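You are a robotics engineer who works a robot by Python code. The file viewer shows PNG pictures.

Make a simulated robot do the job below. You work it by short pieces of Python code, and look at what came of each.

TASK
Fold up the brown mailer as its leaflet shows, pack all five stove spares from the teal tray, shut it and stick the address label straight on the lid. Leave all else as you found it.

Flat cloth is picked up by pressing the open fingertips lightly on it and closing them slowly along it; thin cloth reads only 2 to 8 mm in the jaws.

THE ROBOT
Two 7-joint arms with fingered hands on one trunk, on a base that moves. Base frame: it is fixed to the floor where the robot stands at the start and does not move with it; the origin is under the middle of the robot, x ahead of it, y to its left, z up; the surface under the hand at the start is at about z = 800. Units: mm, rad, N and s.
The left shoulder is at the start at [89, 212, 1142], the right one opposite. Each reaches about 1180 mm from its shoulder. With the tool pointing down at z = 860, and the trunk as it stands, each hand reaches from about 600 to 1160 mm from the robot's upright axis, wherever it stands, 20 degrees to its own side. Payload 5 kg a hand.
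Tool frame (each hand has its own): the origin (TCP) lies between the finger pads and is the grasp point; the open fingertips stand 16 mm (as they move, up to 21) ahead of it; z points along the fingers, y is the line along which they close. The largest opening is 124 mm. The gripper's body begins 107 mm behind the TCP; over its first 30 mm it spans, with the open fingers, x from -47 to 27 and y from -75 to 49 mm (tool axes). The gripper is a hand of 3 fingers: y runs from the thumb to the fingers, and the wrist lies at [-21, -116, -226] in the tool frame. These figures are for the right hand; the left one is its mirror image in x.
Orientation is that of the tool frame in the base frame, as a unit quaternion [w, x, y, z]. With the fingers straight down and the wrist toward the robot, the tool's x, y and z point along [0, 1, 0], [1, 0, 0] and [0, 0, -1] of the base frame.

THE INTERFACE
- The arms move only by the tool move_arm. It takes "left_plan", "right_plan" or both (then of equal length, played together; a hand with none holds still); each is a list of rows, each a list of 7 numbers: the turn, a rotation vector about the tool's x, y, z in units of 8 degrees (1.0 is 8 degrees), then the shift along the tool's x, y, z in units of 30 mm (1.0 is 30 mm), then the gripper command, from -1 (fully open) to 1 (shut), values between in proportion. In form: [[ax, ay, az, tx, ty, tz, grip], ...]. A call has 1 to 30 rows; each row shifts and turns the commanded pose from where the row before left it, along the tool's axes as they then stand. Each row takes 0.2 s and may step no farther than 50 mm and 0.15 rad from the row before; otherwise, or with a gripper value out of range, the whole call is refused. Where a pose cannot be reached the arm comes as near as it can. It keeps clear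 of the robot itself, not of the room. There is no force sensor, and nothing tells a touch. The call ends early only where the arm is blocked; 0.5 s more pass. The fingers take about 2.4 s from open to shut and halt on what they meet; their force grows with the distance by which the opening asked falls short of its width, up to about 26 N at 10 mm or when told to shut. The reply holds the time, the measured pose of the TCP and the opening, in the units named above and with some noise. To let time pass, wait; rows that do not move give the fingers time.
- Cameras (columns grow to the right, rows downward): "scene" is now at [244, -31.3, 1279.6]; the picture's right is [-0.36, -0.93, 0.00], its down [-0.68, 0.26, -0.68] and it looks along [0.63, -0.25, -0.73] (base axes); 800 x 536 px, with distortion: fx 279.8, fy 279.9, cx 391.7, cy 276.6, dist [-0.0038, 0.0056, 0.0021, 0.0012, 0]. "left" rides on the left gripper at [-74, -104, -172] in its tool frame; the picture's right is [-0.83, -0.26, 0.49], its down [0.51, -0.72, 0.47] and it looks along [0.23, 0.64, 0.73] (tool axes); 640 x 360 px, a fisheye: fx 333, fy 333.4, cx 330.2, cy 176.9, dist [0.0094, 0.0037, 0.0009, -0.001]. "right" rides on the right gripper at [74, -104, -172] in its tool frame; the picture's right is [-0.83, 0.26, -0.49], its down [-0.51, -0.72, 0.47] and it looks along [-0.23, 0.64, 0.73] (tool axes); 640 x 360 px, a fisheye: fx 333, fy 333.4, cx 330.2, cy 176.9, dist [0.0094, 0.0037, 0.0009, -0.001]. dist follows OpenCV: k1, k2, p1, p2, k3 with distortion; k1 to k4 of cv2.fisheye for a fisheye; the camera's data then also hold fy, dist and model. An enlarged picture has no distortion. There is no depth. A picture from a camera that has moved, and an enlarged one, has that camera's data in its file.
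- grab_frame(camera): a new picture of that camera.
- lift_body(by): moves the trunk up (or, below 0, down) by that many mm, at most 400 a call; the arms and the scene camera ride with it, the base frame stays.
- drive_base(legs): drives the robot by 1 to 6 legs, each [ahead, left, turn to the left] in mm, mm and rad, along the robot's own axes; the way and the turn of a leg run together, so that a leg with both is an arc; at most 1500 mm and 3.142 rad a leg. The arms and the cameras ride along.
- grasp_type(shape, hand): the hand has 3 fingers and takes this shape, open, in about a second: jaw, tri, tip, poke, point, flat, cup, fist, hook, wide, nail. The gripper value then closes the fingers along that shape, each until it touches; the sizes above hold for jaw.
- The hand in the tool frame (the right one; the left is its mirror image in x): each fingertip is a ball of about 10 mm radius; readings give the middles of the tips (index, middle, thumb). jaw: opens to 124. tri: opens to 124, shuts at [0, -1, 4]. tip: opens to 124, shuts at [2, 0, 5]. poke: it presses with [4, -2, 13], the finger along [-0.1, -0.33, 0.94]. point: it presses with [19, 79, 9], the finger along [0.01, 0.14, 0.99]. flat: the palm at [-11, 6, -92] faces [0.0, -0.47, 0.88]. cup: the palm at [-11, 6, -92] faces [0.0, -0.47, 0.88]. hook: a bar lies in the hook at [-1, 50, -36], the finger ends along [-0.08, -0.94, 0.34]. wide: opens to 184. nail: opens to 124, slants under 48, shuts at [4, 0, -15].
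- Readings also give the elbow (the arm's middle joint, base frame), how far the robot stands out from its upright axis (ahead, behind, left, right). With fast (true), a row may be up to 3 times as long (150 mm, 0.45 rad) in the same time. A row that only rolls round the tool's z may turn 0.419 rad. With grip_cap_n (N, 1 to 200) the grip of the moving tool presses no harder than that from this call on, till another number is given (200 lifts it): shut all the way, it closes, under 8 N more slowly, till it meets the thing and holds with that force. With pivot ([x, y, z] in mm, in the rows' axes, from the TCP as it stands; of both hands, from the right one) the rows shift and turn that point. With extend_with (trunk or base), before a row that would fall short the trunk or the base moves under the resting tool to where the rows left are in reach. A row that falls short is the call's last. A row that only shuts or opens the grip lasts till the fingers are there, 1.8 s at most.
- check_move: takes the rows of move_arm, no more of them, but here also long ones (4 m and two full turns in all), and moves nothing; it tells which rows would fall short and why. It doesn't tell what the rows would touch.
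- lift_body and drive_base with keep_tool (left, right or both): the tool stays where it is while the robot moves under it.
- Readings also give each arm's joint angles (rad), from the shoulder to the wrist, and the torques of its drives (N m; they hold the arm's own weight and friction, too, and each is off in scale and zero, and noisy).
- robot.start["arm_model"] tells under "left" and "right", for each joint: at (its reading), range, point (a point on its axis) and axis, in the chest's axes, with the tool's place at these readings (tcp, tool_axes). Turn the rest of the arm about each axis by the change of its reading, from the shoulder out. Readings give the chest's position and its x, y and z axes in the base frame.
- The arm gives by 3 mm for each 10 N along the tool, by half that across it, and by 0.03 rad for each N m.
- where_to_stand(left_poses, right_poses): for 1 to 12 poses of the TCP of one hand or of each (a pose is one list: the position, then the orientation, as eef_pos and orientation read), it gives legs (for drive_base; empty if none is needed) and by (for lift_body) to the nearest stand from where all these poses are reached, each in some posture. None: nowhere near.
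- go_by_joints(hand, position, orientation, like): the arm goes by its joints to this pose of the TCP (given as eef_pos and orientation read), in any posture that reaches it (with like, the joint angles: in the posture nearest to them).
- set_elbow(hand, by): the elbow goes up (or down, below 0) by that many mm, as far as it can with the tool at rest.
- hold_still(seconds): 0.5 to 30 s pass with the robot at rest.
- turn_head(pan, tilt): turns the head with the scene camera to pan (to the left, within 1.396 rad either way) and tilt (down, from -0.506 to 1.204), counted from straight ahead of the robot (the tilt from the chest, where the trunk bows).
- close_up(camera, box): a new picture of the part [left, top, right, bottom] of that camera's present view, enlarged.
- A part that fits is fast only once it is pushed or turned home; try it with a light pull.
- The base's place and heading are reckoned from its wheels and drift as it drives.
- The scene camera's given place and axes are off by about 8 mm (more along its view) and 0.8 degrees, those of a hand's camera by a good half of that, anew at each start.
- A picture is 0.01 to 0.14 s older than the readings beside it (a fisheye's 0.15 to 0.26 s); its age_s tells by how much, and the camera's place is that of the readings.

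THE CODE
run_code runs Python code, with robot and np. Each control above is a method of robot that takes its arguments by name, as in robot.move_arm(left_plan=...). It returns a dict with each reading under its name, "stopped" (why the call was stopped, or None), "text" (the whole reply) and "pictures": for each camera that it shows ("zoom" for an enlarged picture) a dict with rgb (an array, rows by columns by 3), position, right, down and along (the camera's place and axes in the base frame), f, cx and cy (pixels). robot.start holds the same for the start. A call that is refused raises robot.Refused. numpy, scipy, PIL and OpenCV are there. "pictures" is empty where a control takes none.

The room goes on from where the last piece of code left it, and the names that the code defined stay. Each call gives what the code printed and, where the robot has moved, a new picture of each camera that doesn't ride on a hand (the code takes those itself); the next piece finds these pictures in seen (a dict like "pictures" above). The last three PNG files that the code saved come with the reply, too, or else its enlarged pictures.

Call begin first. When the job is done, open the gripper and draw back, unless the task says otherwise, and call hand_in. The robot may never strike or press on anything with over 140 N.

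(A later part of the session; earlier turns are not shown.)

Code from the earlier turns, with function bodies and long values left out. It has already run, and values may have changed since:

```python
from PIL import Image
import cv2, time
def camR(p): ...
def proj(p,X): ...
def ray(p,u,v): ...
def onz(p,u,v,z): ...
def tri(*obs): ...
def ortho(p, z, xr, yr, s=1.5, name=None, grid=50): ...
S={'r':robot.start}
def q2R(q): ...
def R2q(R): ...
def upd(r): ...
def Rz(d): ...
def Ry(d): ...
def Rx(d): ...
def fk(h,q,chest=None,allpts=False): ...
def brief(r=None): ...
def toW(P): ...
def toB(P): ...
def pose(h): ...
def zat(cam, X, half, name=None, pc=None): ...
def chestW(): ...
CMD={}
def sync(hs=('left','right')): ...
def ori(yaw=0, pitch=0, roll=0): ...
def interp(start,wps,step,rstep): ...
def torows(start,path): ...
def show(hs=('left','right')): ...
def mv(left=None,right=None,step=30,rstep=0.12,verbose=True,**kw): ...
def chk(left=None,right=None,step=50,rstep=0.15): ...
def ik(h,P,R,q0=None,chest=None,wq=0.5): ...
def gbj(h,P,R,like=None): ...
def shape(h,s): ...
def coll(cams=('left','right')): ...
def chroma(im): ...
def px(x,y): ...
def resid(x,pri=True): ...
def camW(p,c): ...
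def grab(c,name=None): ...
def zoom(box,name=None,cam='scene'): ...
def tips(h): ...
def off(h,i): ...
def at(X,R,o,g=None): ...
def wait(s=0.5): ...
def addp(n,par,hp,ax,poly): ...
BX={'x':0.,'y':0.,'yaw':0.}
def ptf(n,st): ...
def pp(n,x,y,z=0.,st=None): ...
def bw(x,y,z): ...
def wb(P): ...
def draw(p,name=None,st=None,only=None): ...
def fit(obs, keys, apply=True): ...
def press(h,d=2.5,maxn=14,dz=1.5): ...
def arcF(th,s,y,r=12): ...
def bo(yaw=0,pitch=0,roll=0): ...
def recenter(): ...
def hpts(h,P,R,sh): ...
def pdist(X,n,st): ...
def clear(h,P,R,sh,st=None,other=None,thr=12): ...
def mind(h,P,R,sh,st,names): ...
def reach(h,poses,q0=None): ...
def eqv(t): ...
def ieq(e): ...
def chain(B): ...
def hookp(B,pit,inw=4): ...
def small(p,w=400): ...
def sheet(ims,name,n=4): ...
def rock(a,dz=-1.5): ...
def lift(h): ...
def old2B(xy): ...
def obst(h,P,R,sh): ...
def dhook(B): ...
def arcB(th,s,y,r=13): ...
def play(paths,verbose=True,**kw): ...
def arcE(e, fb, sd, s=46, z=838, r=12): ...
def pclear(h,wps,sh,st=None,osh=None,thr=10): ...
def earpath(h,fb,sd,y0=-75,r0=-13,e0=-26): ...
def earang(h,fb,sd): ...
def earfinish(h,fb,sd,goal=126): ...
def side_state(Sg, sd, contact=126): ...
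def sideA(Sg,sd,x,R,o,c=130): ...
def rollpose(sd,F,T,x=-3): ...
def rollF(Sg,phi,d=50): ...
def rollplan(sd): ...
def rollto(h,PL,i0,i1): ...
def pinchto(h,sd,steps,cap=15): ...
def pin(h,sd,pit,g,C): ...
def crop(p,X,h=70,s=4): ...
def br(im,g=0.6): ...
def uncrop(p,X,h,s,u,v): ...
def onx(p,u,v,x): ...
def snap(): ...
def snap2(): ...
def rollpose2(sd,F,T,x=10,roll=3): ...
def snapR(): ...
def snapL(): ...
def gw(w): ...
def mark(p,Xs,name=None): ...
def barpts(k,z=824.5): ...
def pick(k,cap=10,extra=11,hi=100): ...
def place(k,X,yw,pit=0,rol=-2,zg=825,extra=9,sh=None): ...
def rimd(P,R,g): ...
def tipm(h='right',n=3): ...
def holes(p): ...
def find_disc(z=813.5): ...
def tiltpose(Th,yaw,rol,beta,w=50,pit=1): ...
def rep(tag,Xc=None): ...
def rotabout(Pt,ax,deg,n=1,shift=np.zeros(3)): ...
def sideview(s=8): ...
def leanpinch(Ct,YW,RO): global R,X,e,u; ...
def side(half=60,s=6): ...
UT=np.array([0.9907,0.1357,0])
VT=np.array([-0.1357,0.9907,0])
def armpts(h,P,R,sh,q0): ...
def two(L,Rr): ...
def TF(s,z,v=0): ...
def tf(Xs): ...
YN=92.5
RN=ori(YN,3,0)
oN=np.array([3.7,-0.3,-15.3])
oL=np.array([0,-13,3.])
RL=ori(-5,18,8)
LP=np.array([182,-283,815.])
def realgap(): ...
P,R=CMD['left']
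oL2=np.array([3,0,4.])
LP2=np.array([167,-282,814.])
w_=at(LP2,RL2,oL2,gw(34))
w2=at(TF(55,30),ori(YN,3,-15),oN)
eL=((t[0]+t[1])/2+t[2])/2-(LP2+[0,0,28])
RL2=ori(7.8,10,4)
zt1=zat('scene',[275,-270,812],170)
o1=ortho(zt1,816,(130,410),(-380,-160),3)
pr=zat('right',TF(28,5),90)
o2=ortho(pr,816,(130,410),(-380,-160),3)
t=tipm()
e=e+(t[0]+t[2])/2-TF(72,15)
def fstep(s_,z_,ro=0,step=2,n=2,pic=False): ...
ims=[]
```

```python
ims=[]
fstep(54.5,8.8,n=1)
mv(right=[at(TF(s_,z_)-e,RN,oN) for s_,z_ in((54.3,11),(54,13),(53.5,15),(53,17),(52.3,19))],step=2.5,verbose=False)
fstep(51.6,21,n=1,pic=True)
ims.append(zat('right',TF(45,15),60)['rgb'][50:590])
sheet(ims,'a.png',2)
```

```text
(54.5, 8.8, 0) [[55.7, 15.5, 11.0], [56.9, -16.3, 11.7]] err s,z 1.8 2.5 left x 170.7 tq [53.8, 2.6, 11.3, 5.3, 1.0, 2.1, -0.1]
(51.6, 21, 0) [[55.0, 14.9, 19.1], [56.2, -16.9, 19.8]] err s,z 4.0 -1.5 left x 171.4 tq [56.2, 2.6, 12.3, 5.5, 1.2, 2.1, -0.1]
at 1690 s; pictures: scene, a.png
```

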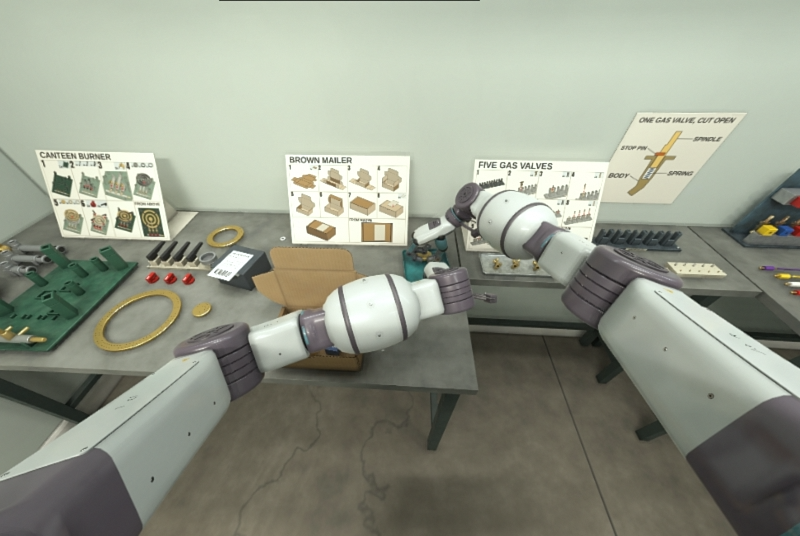

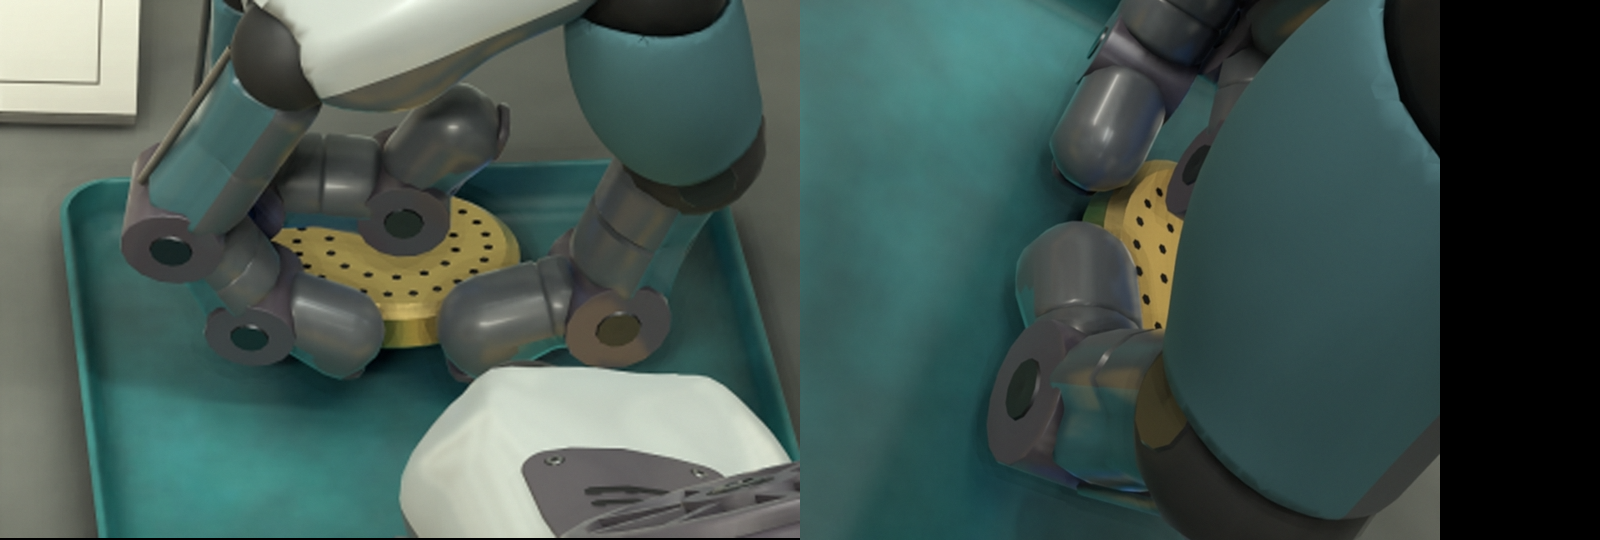

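```python
ims=[]
def arc(a0,a1,r0,r1,c=(0,0),ro0=0,ro1=0,da=2.5):
    n=int(abs(a1-a0)/da+.5); out=[]
    for k in range(1,n+1):
        a=np.radians(a0+(a1-a0)*k/n); r=r0+(r1-r0)*k/n; out.append((round(c[0]+r*np.cos(a),1),round(c[1]+r*np.sin(a),1),ro0+(ro1-ro0)*k/n))
    if n>1: mv(right=[at(TF(s_,z_)-e,ori(YN,3,ro),oN) for s_,z_,ro in out[:-1]],step=4,verbose=False)
    fstep(*out[-1],step=4,n=1,pic=True); a=tf(tips('right')[[0,2]]).mean(0); print('   r',round(np.hypot(a[0],a[2]),1),'ang',round(np.degrees(np.arctan2(a[2],a[0])),1))
arc(22,34,55.7,56.3); arc(34,46,56.3,57.2)
ims.append(zat('right',TF(35,25),60)['rgb'][50:590])
sheet(ims,'a.png',2)
```

```text
(np.float64(46.7), np.float64(31.5), 0.0) [[51.0, 15.4, 32.5], [49.8, -15.2, 32.2]] err s,z 3.7 0.9 left x 172.6 tq [55.8, 3.9, 11.5, 3.6, 0.3, 3.4, -0.4]
   r 59.9 ang 32.7
(np.float64(39.7), np.float64(41.1), 0.0) [[42.8, 16.4, 44.8], [44.3, -14.3, 43.7]] err s,z 3.8 3.1 left x 172.3 tq [52.4, 4.0, 9.5, 3.4, -0.0, 2.8, -0.3]
   r 62.1 ang 45.5
at 1695 s; pictures: scene, a.png
```

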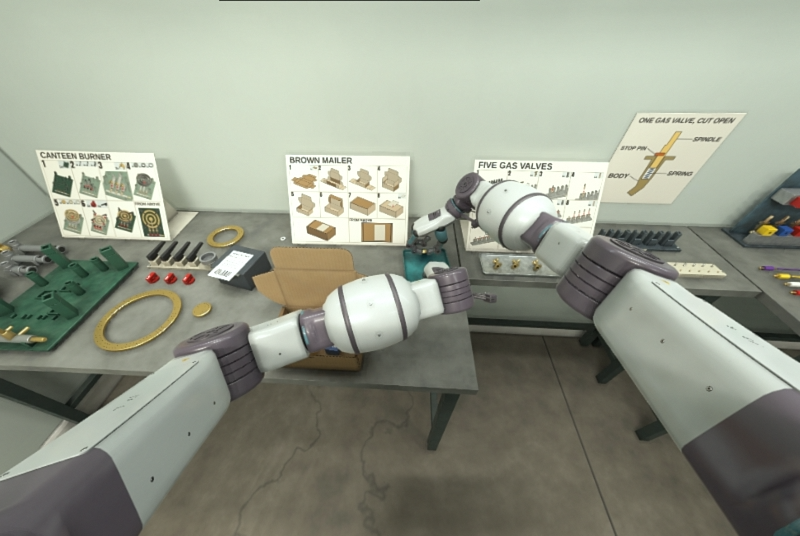

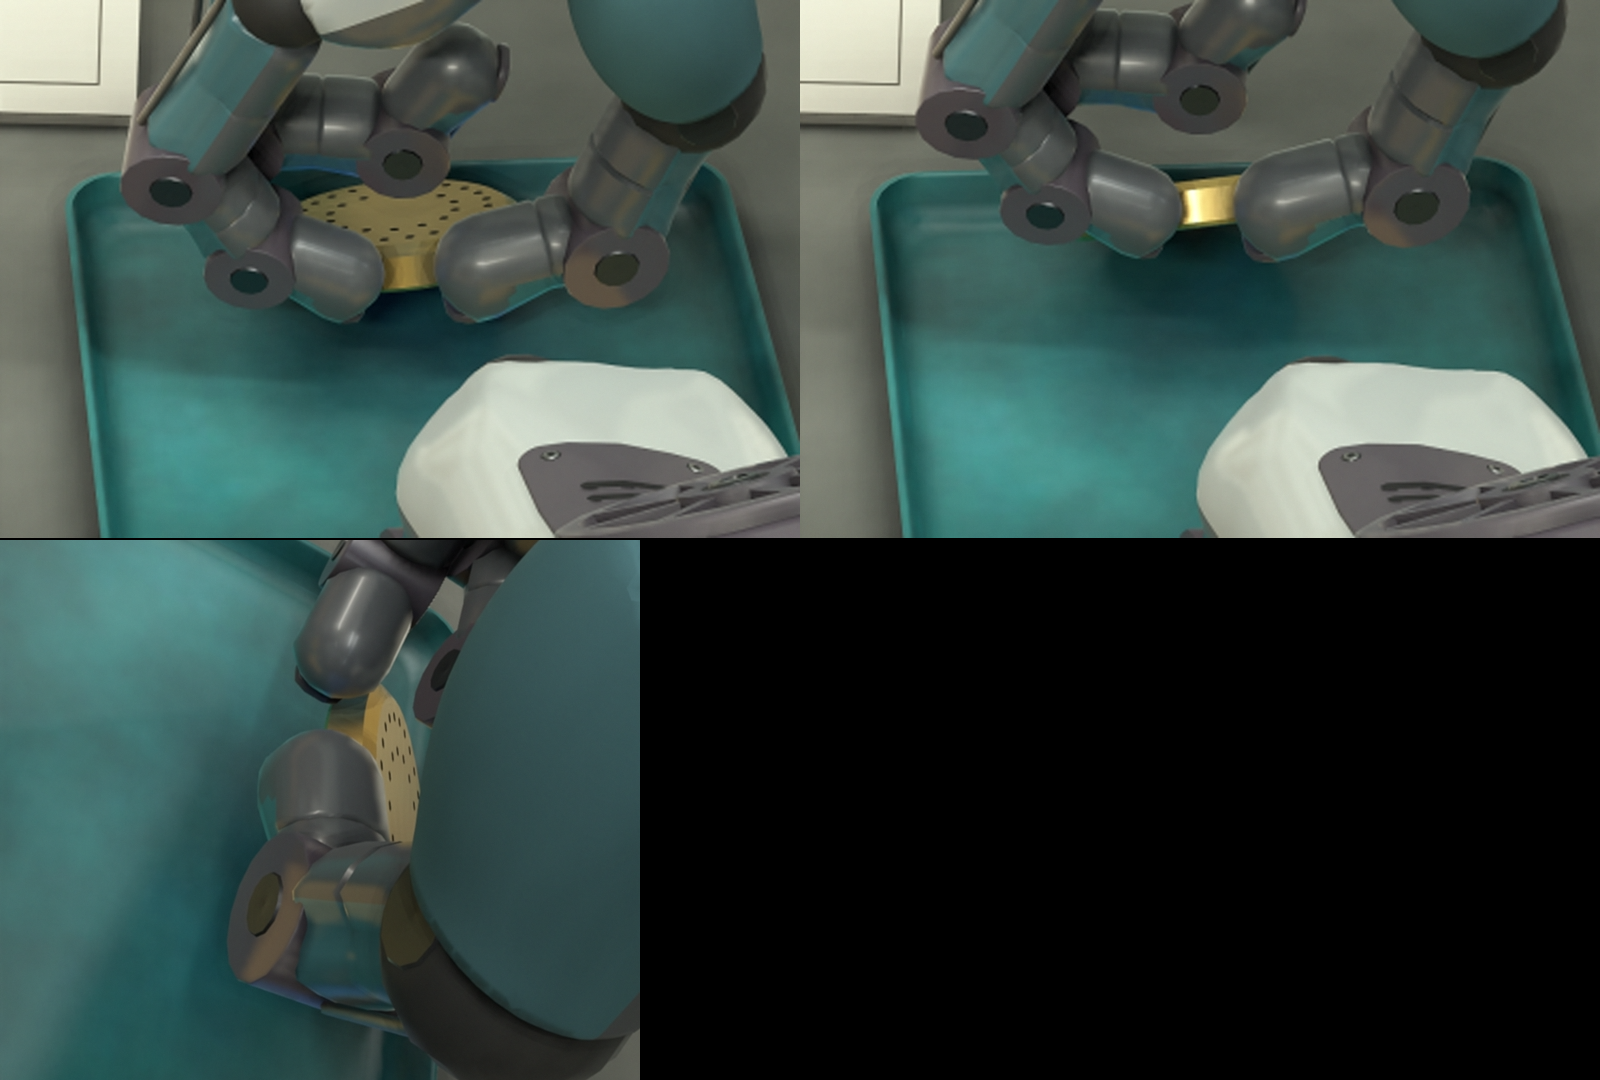

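```python
ims=[]
arc(46,57,57.2,60); arc(57,67,60,61.5)
pr=zat('right',TF(20,30),60); ims.append(pr['rgb'][50:590])
sheet(ims,'a.png',2)
```

```text
(np.float64(32.7), np.float64(50.3), 0.0) [[32.1, 14.7, 53.1], [33.9, -16.5, 53.7]] err s,z 0.3 3.1 left x 169.5 tq [51.8, 1.7, 8.9, 6.4, 1.2, 1.0, 0.1]
   r 62.8 ang 58.3
(np.float64(24.0), np.float64(56.6), 0.0) [[25.8, 14.9, 57.5], [27.5, -16.3, 58.1]] err s,z 2.6 1.2 left x 167.8 tq [54.2, 1.7, 8.7, 6.8, 1.5, 0.4, 0.2]
   r 63.6 ang 65.2
at 1699 s; pictures: scene, a.png
```

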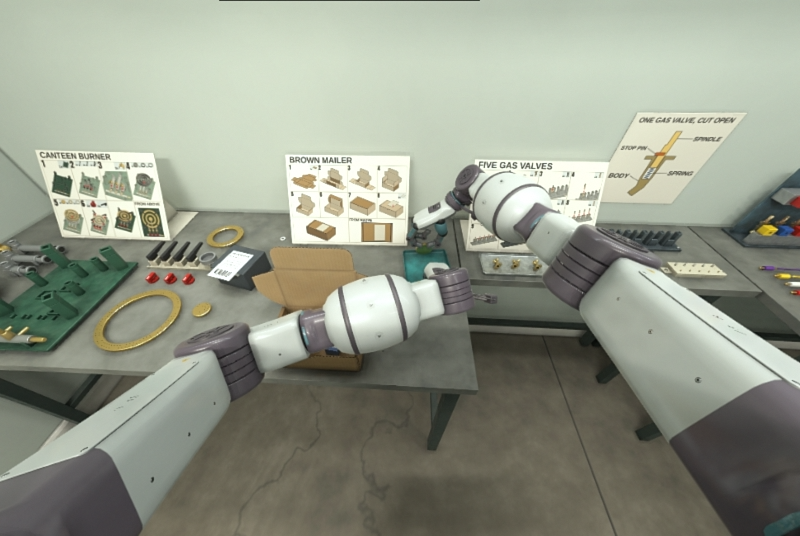

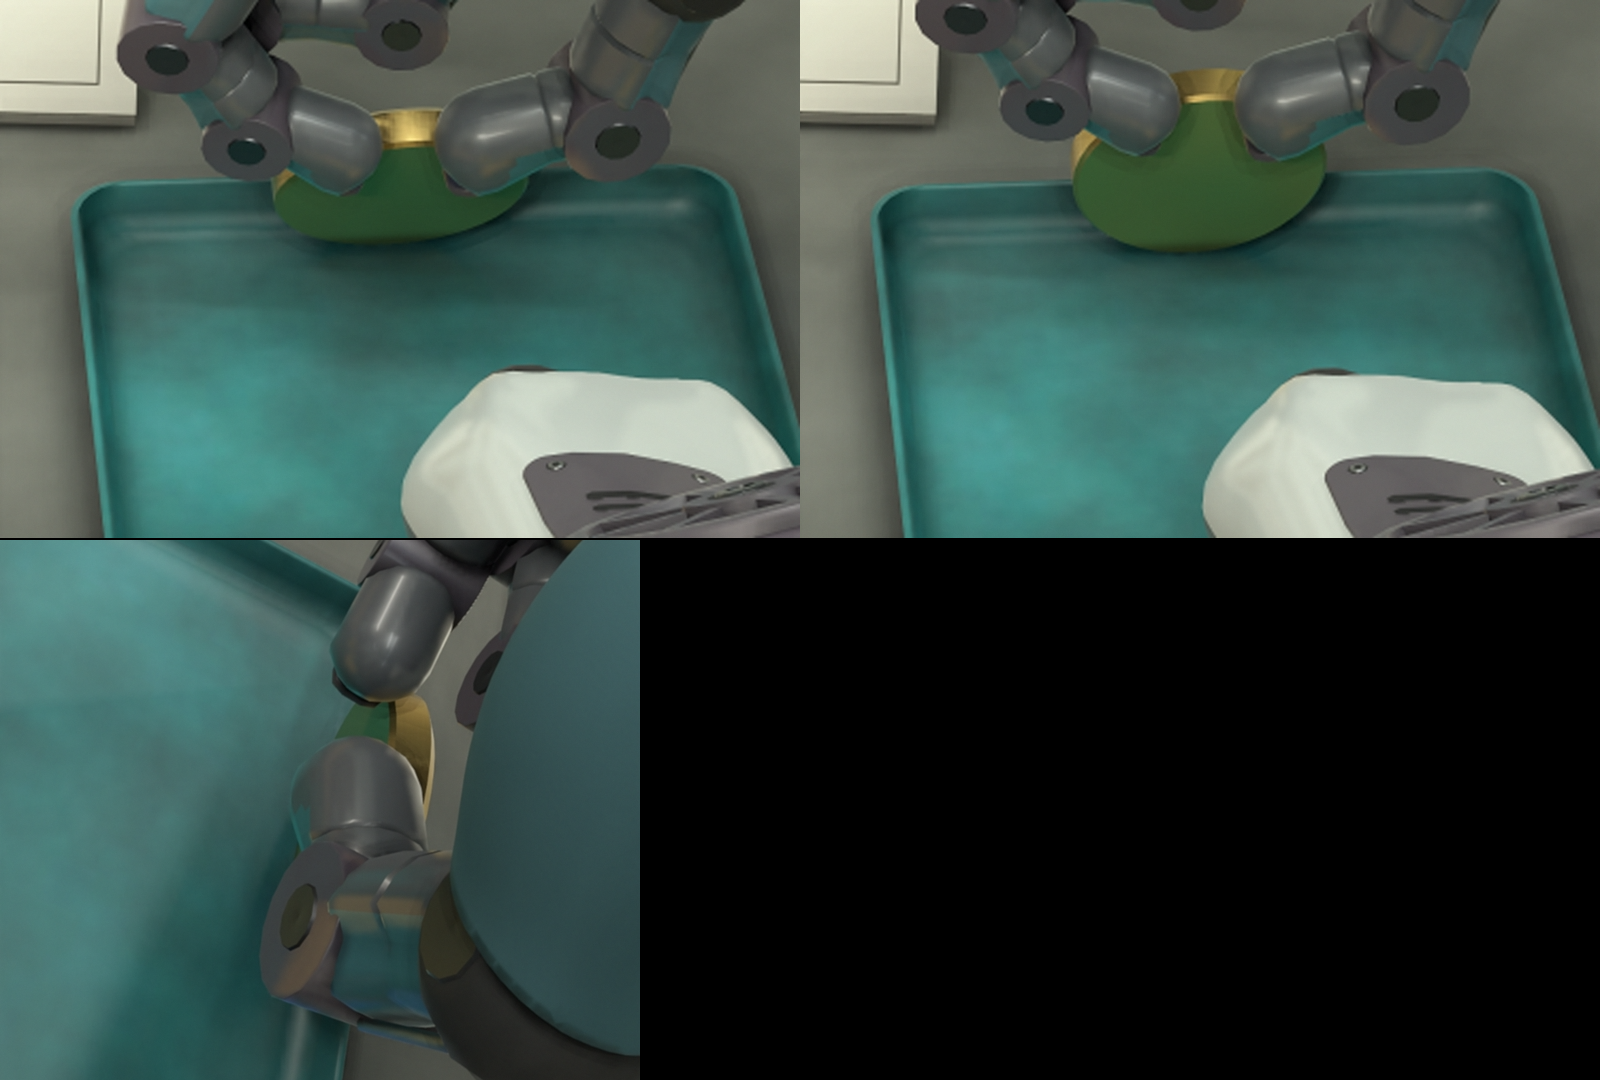

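```python
def capcirc(al,sf,v,yw,h=0,r=28.1,n=72):
    Q=Rz(yw); u_=Q@UT; v_=Q@VT; a=np.radians(al); d=-u_*np.cos(a)+np.array([0,0,np.sin(a)]); nrm=u_*np.sin(a)+np.array([0,0,np.cos(a)])
    c=TF(sf,0,v)+28.1*d+h*nrm; th=np.linspace(0,2*np.pi,n); return c+r*(np.cos(th)[:,None]*d+np.sin(th)[:,None]*v_)
def capshow(p,*a):
    im=p['rgb'].copy()
    for h,r,col in((0,27.6,(255,0,0)),(6.5,28.1,(0,0,255))):
        cv2.polylines(im,[np.round(proj(p,capcirc(*a,h=h,r=r))).astype(np.int32)],True,col,1)
    return im
ims=[]
for s_,z_,al in((20.5,57.3,81),(17.5,57.6,84),(14.5,57.8,87)):
    fstep(s_,z_,step=1,n=2); p=zat('scene',TF(15,30),50); ims.append(capshow(p,al,10.5,0,0))
pr=zat('right',TF(15,35),55); ims.append(capshow(pr,87,10.5,0,0)[50:590])
sheet(ims,'a.png',2)
```

```text
(20.5, 57.3, 0) [[20.8, 13.5, 58.4], [22.5, -17.7, 59.0]] err s,z 1.1 1.4 left x 167.8 tq [54.2, 1.6, 8.5, 6.8, 1.5, 0.2, 0.2]
(17.5, 57.6, 0) [[17.7, 15.5, 58.6], [19.5, -15.8, 59.2]] err s,z 1.1 1.3 left x 168.1 tq [54.5, 1.4, 8.0, 6.4, 1.5, 0.2, 0.2]
(14.5, 57.8, 0) [[16.0, 14.8, 58.4], [17.7, -16.4, 59.0]] err s,z 2.4 0.9 left x 168.1 tq [54.4, 1.4, 7.5, 6.6, 1.4, 0.3, 0.2]
at 1705 s; pictures: scene, a.png
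```

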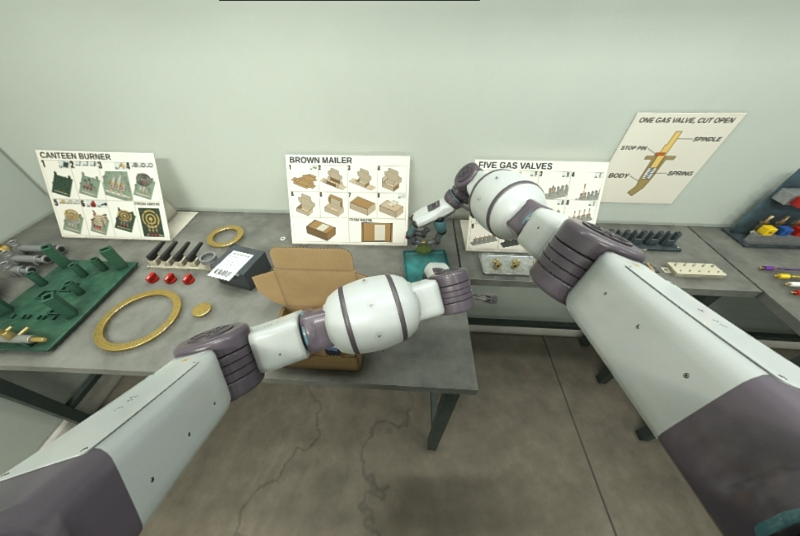

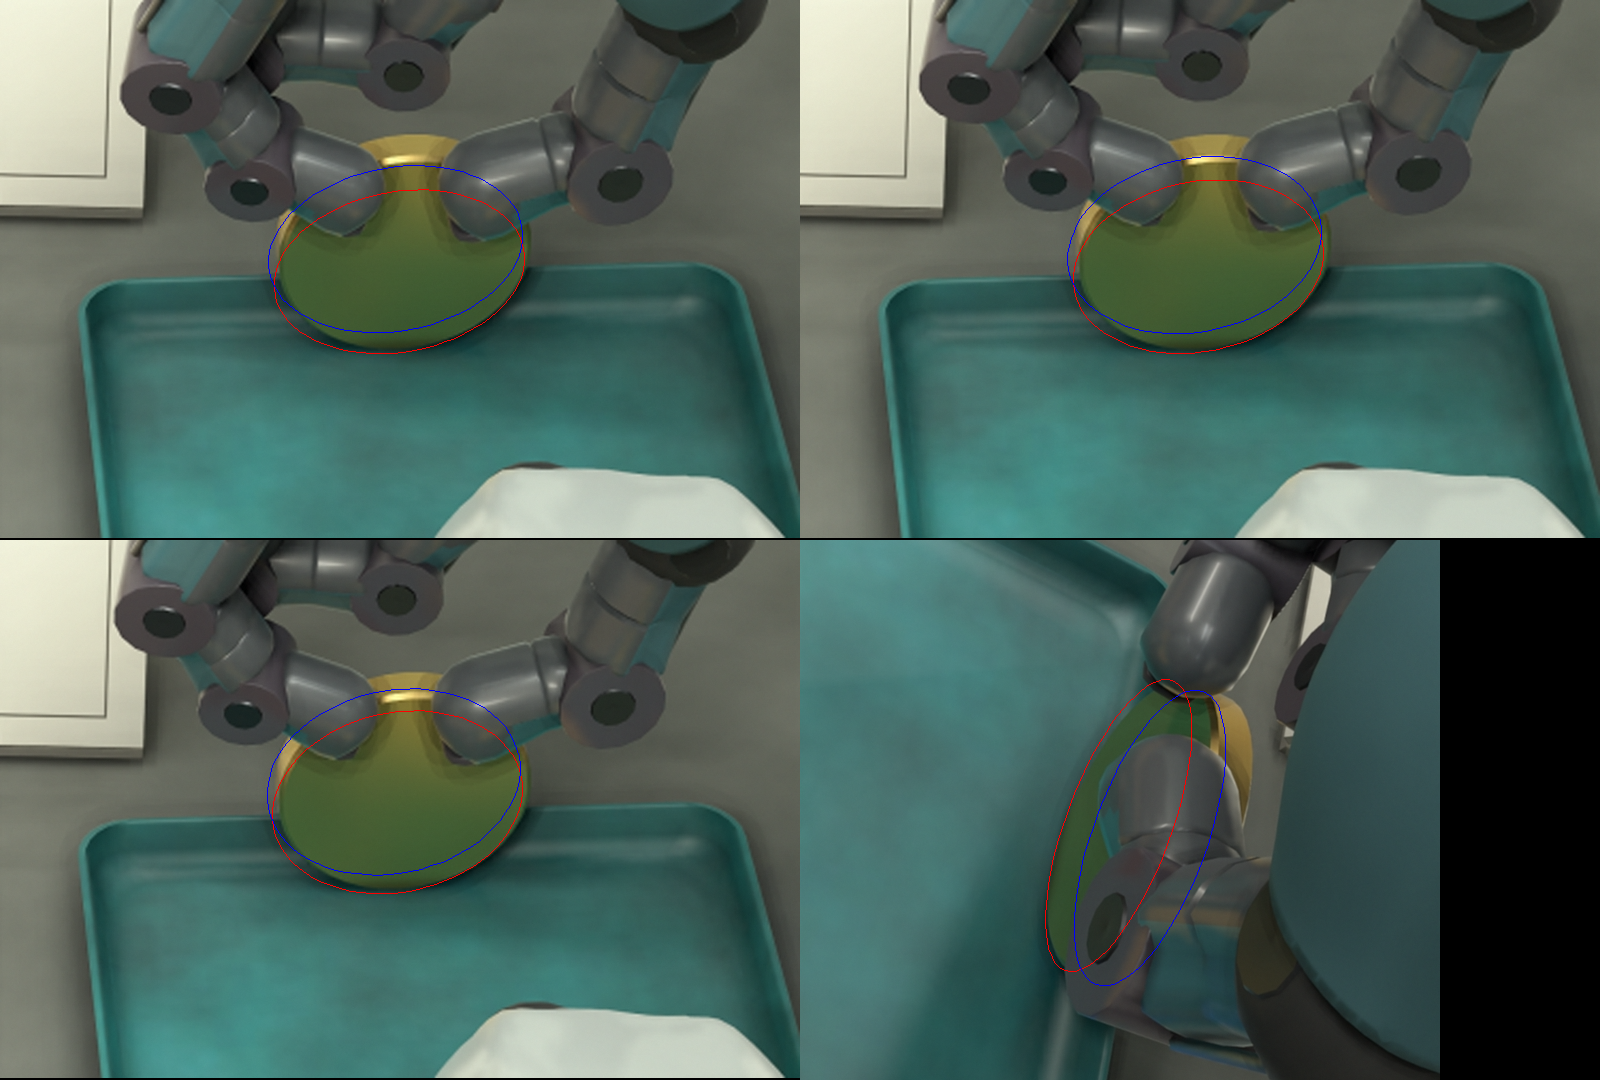

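```python
mv(right=[at(TF(24,62)-e,RN,oN),at(TF(32,85)-e,RN,oN)],step=4,verbose=False)
mv(right=(TF(30,150,-25),ori(50,0,0),None),step=12,rstep=0.08,verbose=False); realgap()
oJ=np.array([-4,0,4.])
for yw,ro in((8,0),(8,5),(15,0)):
    for zz in (42,100):
        w_=at(TF(5,zz,-1),ori(yw,0,ro),oJ); two((CMD['left'][0],CMD['left'][1],0.95),(w_[0],w_[1],gw(40))); print('   ',obst('right',w_[0],w_[1],gw(40)))
print(obst('right',*CMD['right'],-1))
p=zat('scene',TF(15,30),50); pr=zat('right',TF(5,30),55)
sheet([capshow(p,90,9.5,-1,0),capshow(pr,90,9.5,-1,0)[50:590]],'a.png',2)
```

```text
gap 119 i0 t1 | left-box 72 ('Dr', 'fore') [-167.  108. 1001.]
gap 71 wrist fore | left-box 73 ('Dr', 'fore') | ik 0.0 0.0 [ 1.57  0.48 -1.4   1.23  0.78 -0.97  0.85]
    tray/t2:2 leaflet/m2:37
gap 101 wrist fore | left-box 73 ('Dr', 'fore') | ik 0.0 0.0 [ 1.64  0.51 -1.41  1.29  0.84 -1.04  0.85]
    tray/t2:60
gap 78 cam fore | left-box 73 ('Dr', 'fore') | ik 0.0 0.0 [ 1.55  0.51 -1.37  1.23  0.84 -0.91  0.84]
    tray/t2:2 leaflet/m2:36
gap 108 wrist fore | left-box 73 ('Dr', 'fore') | ik 0.0 0.0 [ 1.62  0.53 -1.38  1.29  0.9  -0.98  0.84]
    tray/m2:59
gap 80 wrist fore | left-box 73 ('Dr', 'fore') | ik 0.0 0.0 [ 1.57  0.5  -1.41  1.22  0.87 -0.9   0.7 ]
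    tray/t2:2 leaflet/m2:36
gap 109 wrist fore | left-box 73 ('Dr', 'fore') | ik 0.0 0.0 [ 1.65  0.53 -1.42  1.28  0.92 -0.97  0.7 ]
    tray/i2:60
at 1710 s; pictures: scene, a.png
```

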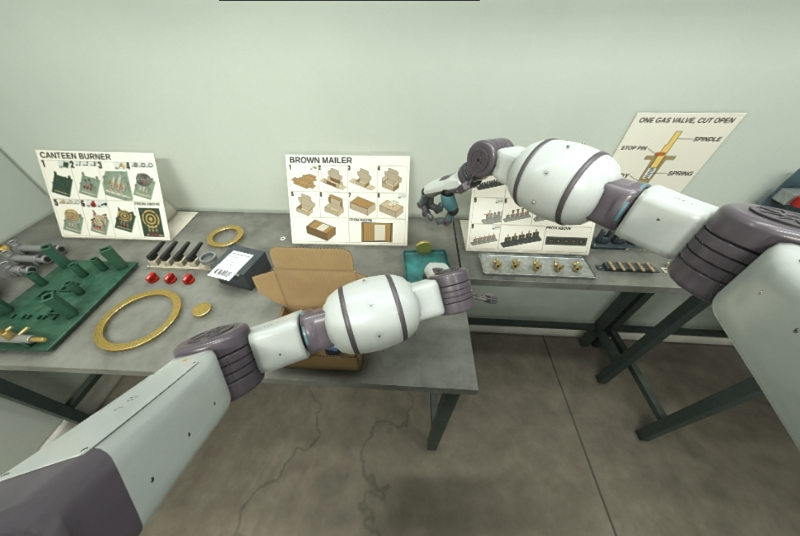

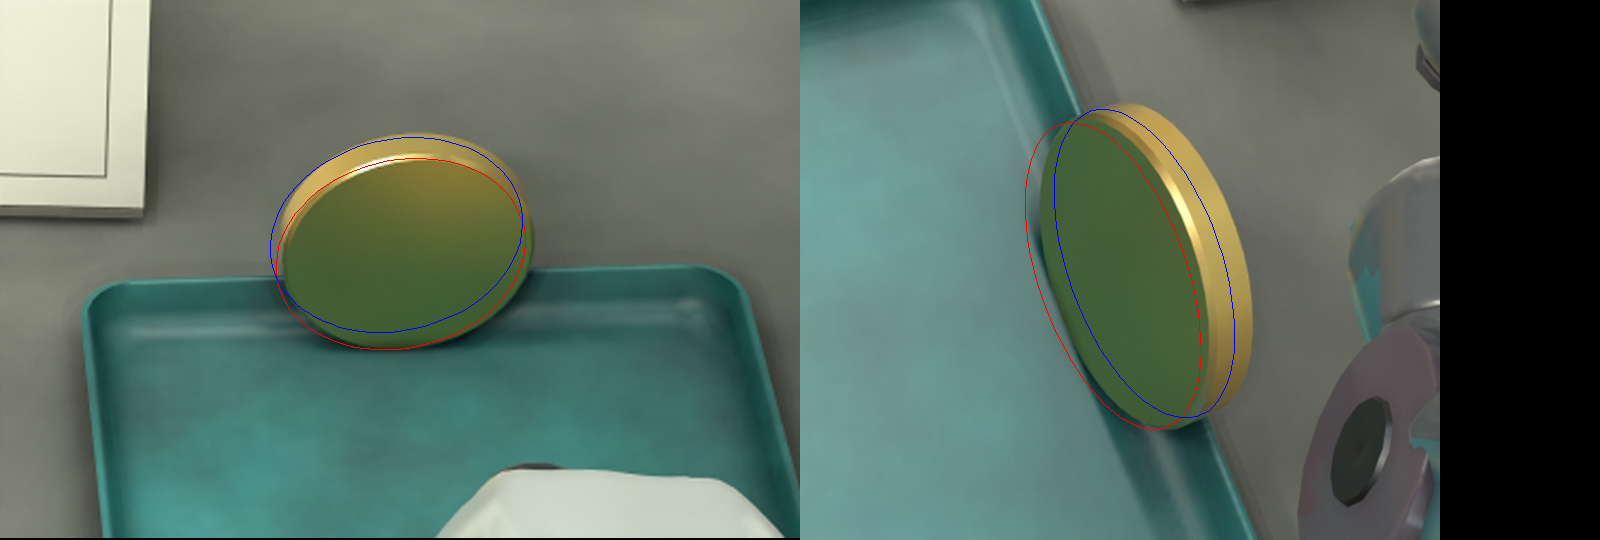

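```python
shape('right','jaw')
RJ=ori(7,0,0); G=TF(3.8,41.5,-2.5)
mv(right=[(None,None,gw(38))],verbose=False)
mv(right=[at(G+[0,0,85],RJ,oJ),at(G+[0,0,40],RJ,oJ)],step=14,rstep=0.1,verbose=False); wait(.5); realgap()
t=tipm(); eJ=((t[0]+t[1])/2+t[2])/2-(G+[0,0,40]); eJ=pose('right')[0]+RJ@oJ-(G+[0,0,40]); print(eJ.round(1),tf(t).tolist())
mv(right=at(G-eJ,RJ,oJ),step=6,verbose=False); print(tf(tipm(n=2)).tolist())
a=zat('right',G,50)['rgb']
mv(right=(None,None,gw(18)),verbose=False,grip_cap_n=18); mv(right=(None,None,1.0),verbose=False); wait(.8)
print(S['r']['right_gripper_width'],tf(tipm(n=2)).tolist())
b=zat('right',G,50)['rgb']
P,R=CMD['right']; mv(right=(P+[-3,0,18],R),step=4,verbose=False); wait(.5); print(S['r']['right_gripper_width'],tf(tipm(n=2)).tolist())
sheet([a,b,zat('right',G+[0,0,15],50)['rgb'],zat('scene',G,60)['rgb']],'a.png',2)
```

```text
right jaw [[8.8, 69.5, 4.8], [-15.2, 63.0, 5.0], [1.4, -69.3, 3.0]] 114.6 None
gap 98 wrist fore | left-box 71 ('Dr', 'fore') [-161.  108. 1002.]
[ 0.   1.3 -0.3] [[-24.1, 11.6, 80.5], [-25.0, -12.9, 79.8], [34.2, 3.4, 81.5]]
[[-23.4, 8.2, 41.0], [-24.3, -16.3, 40.2], [34.9, -0.0, 41.9]]
8.6 [[-5.2, 7.3, 41.1], [-4.7, -14.4, 40.3], [19.6, 0.1, 41.4]]
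8.6 [[-3.5, 8.1, 59.2], [-3.0, -13.6, 58.4], [21.4, 1.0, 59.5]]
at 1728 s; pictures: scene, a.png
```

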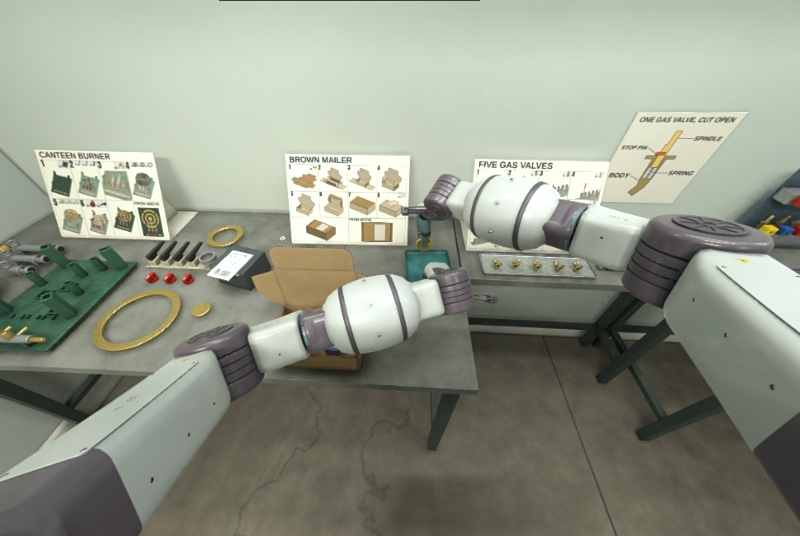

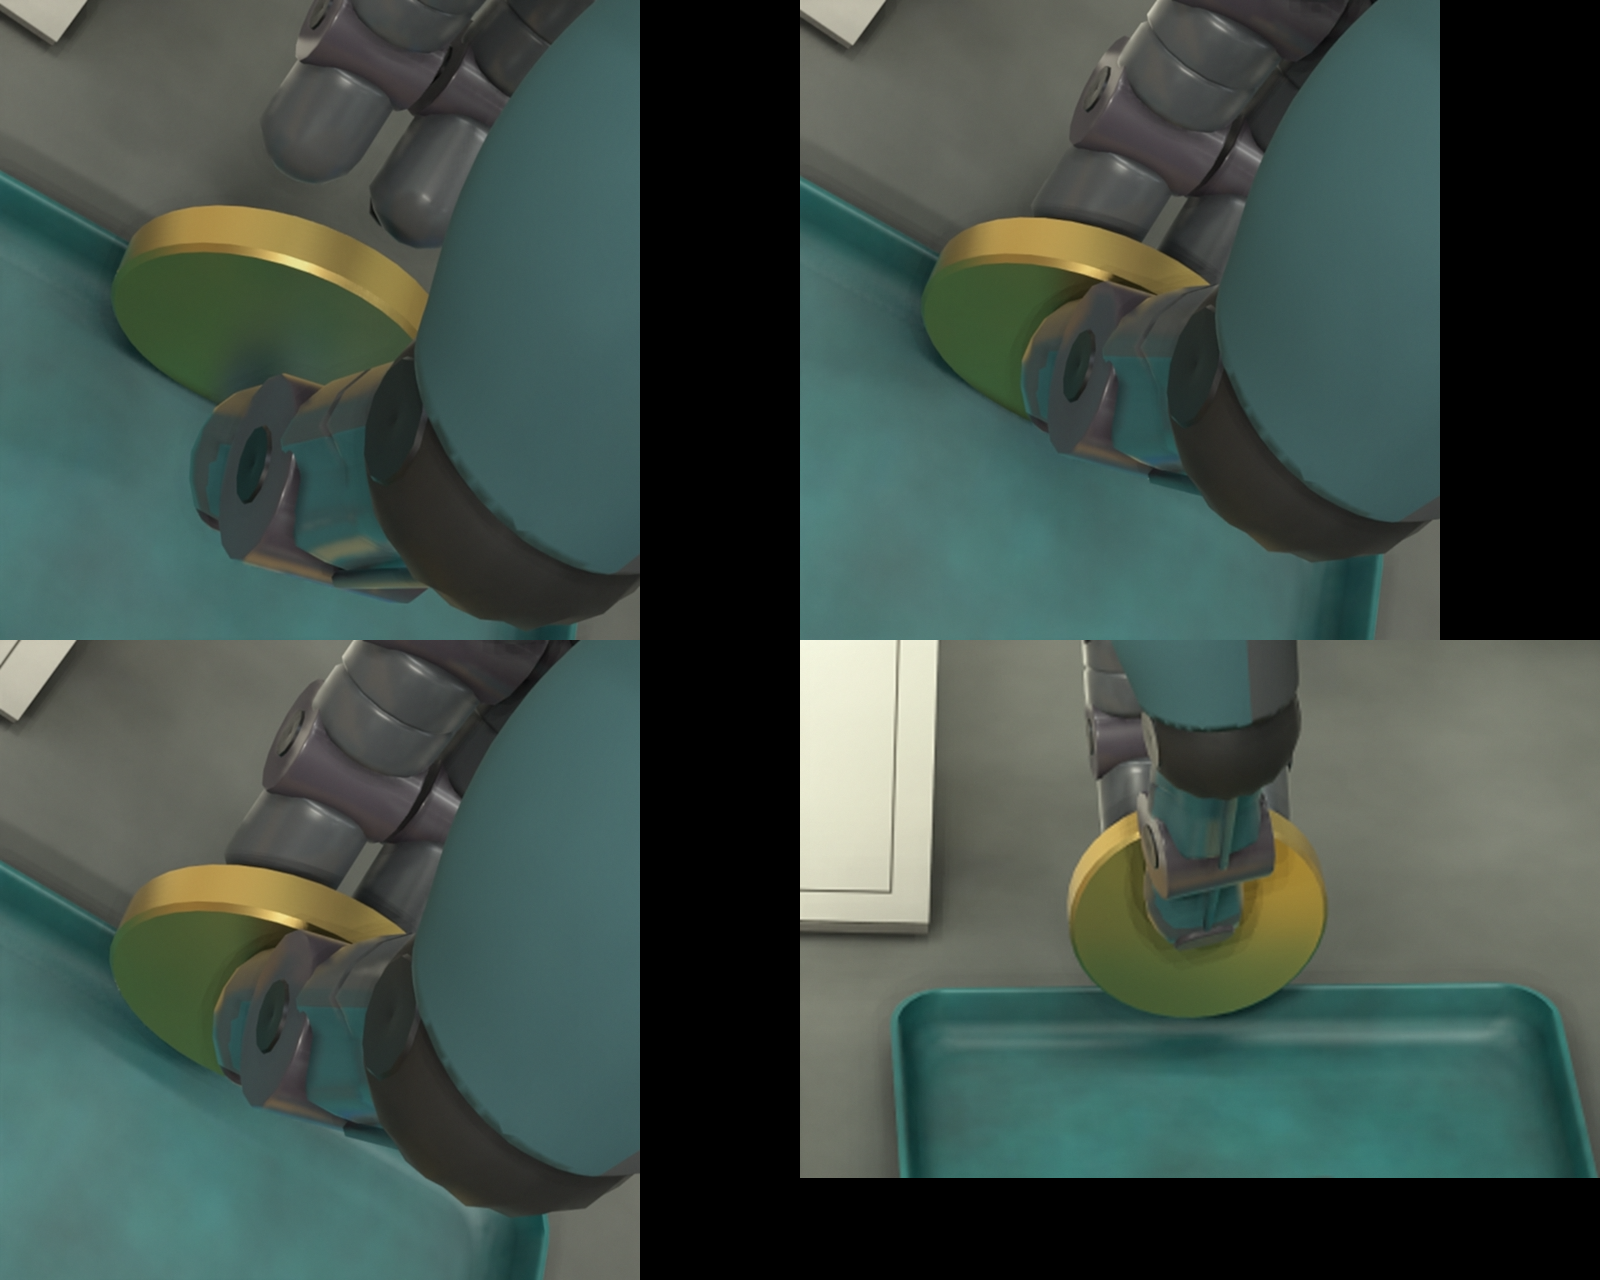

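```python
P,R=CMD['right']; mv(right=(P+[0,0,70],R),step=12,verbose=False)
P,R=CMD['left']; mv(left=(P-4*UT,R),step=1.5,verbose=False); wait(.5)
mv(left=(None,None,gw(28)),verbose=False,grip_cap_n=200); wait(.6)
P,R=CMD['left']; mv(left=(P+[0,0,35],R),step=6,verbose=False)
ws=[at(LP+[-70,-2,95],RL,oL),(np.array([-5,-265,940.]),ori(-28,10,0),None),(np.array([-45,-130,955.]),ori(-48,2,-5),None),(np.array([-75,20,975.]),ori(-55,0,-5),None),(np.array([-100,130,1020.]),ori(-58,3,0),0.5)]
t_=chk(left=ws); m=pclear('left',ws,0.5,osh=0.9,thr=80)
if 'every row' in t_: mv(left=ws,step=25)
print(S['r']['right_gripper_width'])
zt1=zat('scene',[275,-270,812],170); o1=ortho(zt1,816,(130,410),(-380,-160),3,'a.png')
```

```text
every row is in reach
left fingertips at the last pose, as now bent (base frame): [[470.0, -257.0, 1017.0], [490.0, -244.0, 1018.0], [448.0, -213.0, 1016.0]]
tray/i2:19@[ 153. -285.  865.] | table/t2:47@[ 153. -285.  865.] | Dr/m0:64@[ -37. -157.  952.] | Sr/t2:70@[ -45. -130.  955.] | Ur/t2:70@[ -45. -130.  955.] | F/t2:71@[ -45. -130.  955.] | Ir/t2:71@[ -45. -130.  955.] | eFr/t2:73@[ -45. -130.  955.] | lid/m0:76@[-53. -89. 960.] | T/m0:76@[-56. -75. 962.] | other:wrist/m0:117@[ 123. -287.  917.]
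L P [-100.7  131.9 1020.3] err [-0.7  1.9  0.3] aerr [-0.1 -0.   0.4] w 32.1 jaw elb [-532.  473. 1294.] q [ 1.42  1.58 -1.19  2.27  1.82 -0.82 -0.55]
7.1
at 1741 s; pictures: scene, a.png
```

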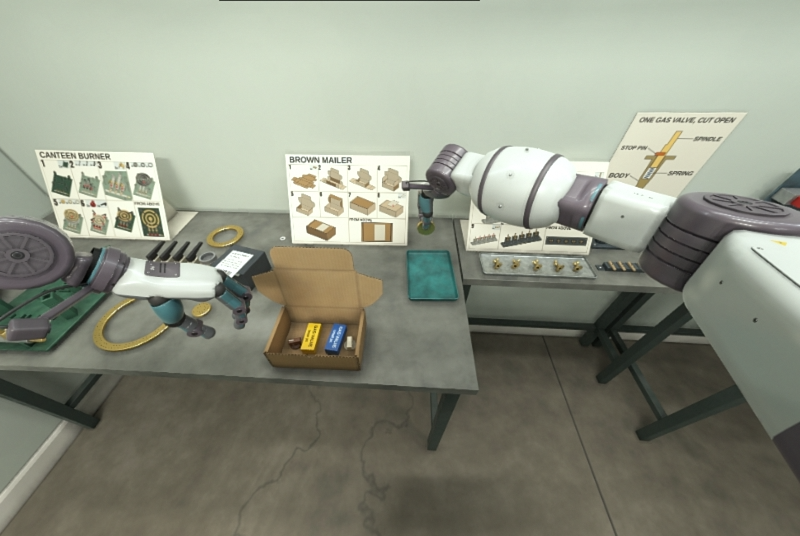

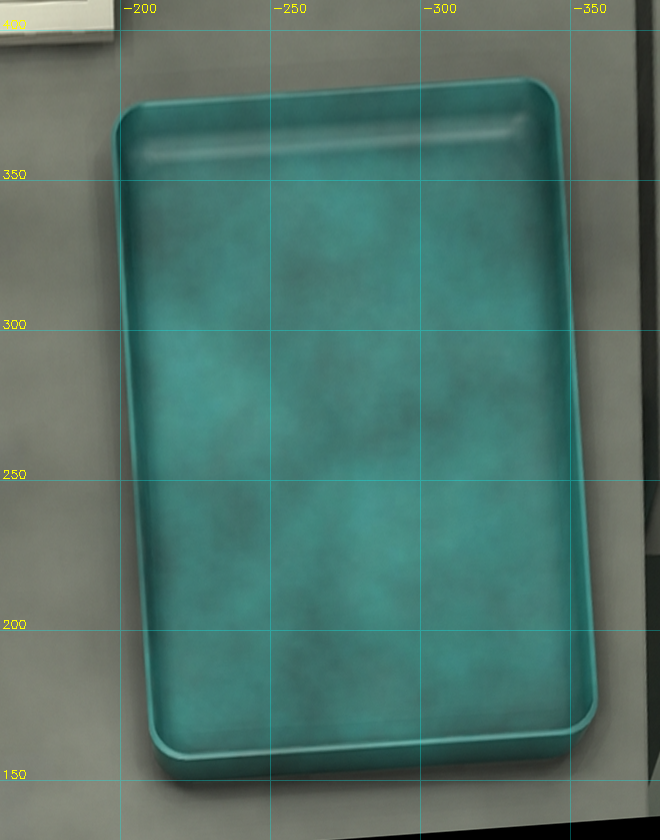

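```python
RB=ori(90+BX['yaw'],0,-2)
ws=[(np.array([250,-295,960.]),ori(25),None),(np.array([90,-295,960.]),ori(50),None),(np.array([-40,-230,955.]),ori(75),None),at(bw(-14,-20,945),RB,oJ),at(bw(0,-5,905),RB,oJ)]
t_=chk(right=ws); m=pclear('right',ws,0.88,osh=0.5,thr=40)
if 'every row' in t_ and m>5:
    mv(right=ws[:4],step=20); mv(right=ws[4],step=10); wait(.5)
pr=zat('right',bw(5,-5,835),75); ps=zat('scene',bw(5,-5,845),120)
Image.fromarray(pr['rgb']).save('a.png'); Image.fromarray(ps['rgb']).save('b.png')
c=bw(0,0,0); sheet([ortho(pr,827,(c[0]-70,c[0]+70),(c[1]-100,c[1]+100),3.5,grid=20),ortho(ps,827,(c[0]-70,c[0]+70),(c[1]-100,c[1]+100),3.5,grid=20)],'c.png',2)
print(tips('right').round(1).tolist(),S['r']['right_gripper_width'])
```

```text
every row is in reach
right fingertips at the last pose, as now bent (base frame): [[553.0, -343.0, 904.0], [576.0, -342.0, 905.0], [563.0, -368.0, 906.0]]
other:m0/i0:55@[-22. -12. 949.] | table/i2:93@[ -8.   3. 909.]
R P [-20.  -10.2 949.3] err [1.7 2.1 0.4] aerr [-0.3 -0.1  0. ] w 7.2 jaw elb [ -36. -569. 1213.] q [ 1.77  0.45 -1.63  1.94  1.34 -0.86 -0.  ]
R P [ -8.1   5.  908.1] err [-0.1  2.  -0.8] aerr [-0.3 -0.1 -0.1] w 7.1 jaw elb [ -35. -550. 1191.] q [ 1.72  0.41 -1.66  1.86  1.31 -0.82 -0.04]
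[[-18.9, 15.9, 903.9], [8.1, 15.8, 903.5], [-9.5, -9.7, 905.5]] 7.1
at 1751 s; pictures: scene, a.png, b.png, c.png
```

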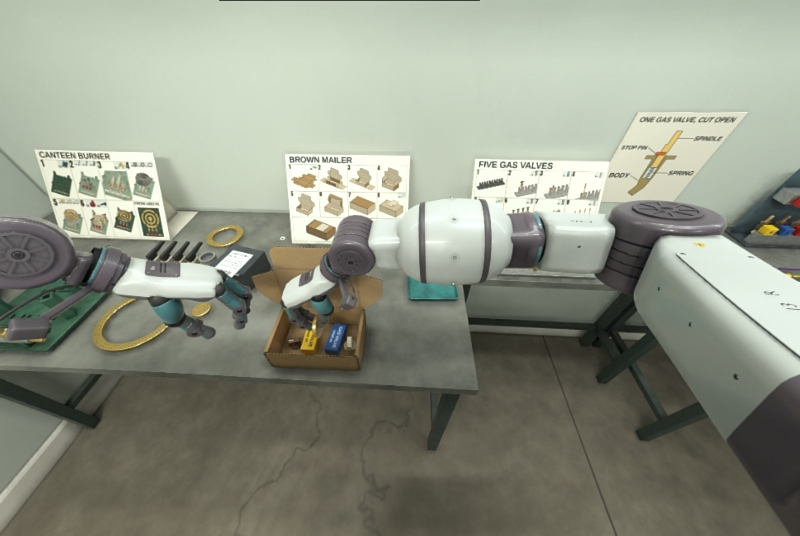

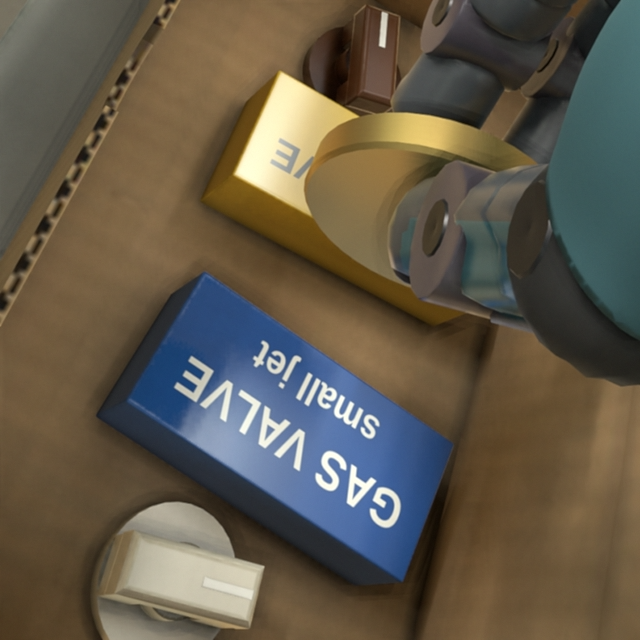

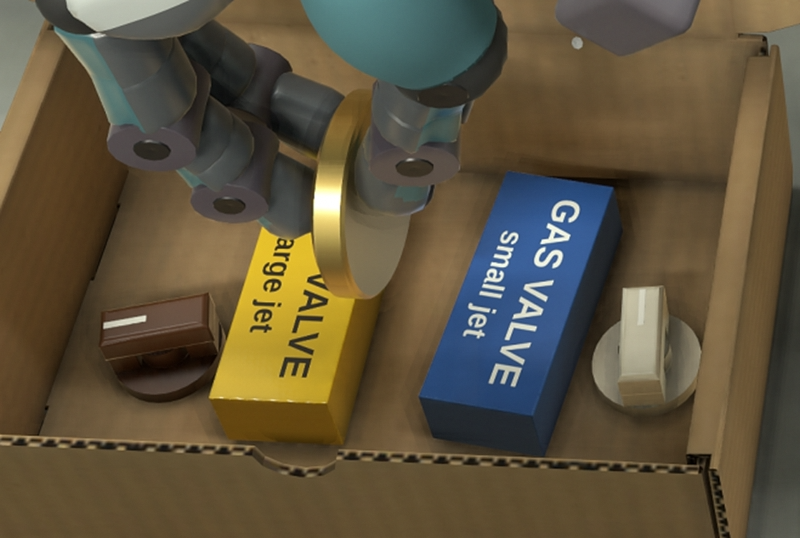

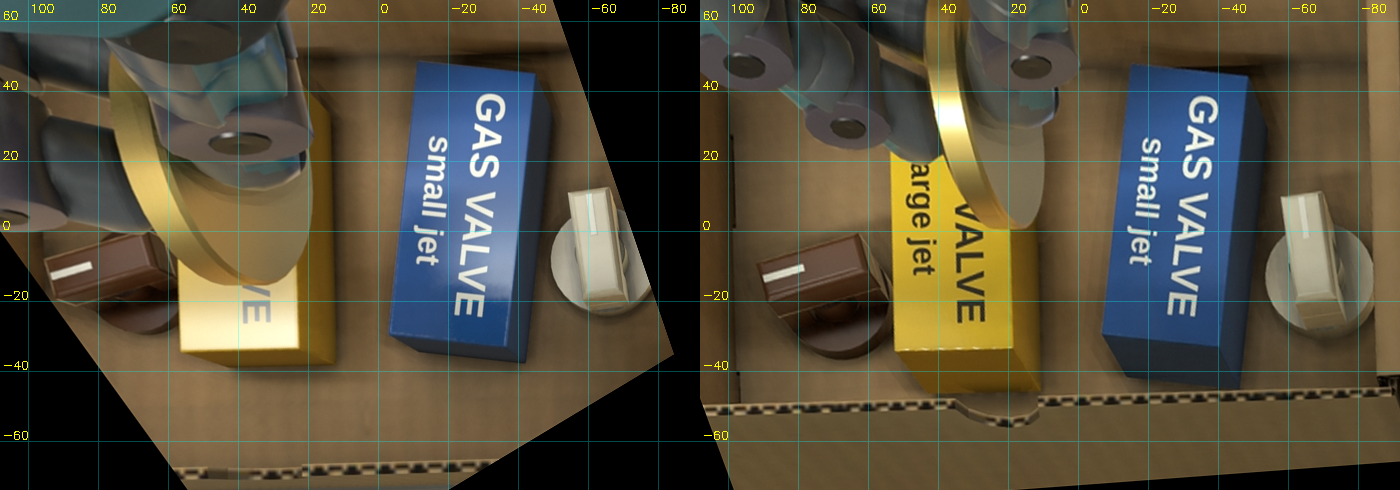

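```python
RB=ori(89,0,-1)
def capmid(): t=tipm(n=2); return ((t[0]+t[1])/2+t[2]+[0,1,0])/2
mv(right=at([-3,5,880],RB,oJ),step=8,verbose=False); c=capmid(); eJ=c-[-3,5,880]; eJ[0]=0; print(c.round(1),eJ.round(1))
for z_ in (862,850,846.5,844.5):
    mv(right=at(np.array([-3,6,z_])-eJ,RB,oJ),step=4,verbose=False); c=capmid(); print(z_,c.round(1),(pose('right')[0]-CMD['right'][0]).round(1),S['r']['right_gripper_width'])
pr=zat('right',bw(5,-5,825),65); ps=zat('scene',bw(5,-5,835),90); sheet([pr['rgb'],ps['rgb']],'a.png',2)
```

```text
[ -7.9   4.9 880.4] [ 0.  -0.1  0.4]
862 [ -6.4   4.9 861.4] [-0.5 -0.1 -0.5] 6.3
850 [ -6.5   6.7 849.2] [-1.3  1.2 -0.5] 6.4
846.5 [ -6.3   8.  846. ] [-1.1  2.5 -0.2] 6.4
844.5 [ -6.3   8.  845.5] [-1.1  2.5  1.3] 6.4
at 1761 s; pictures: scene, a.png
```

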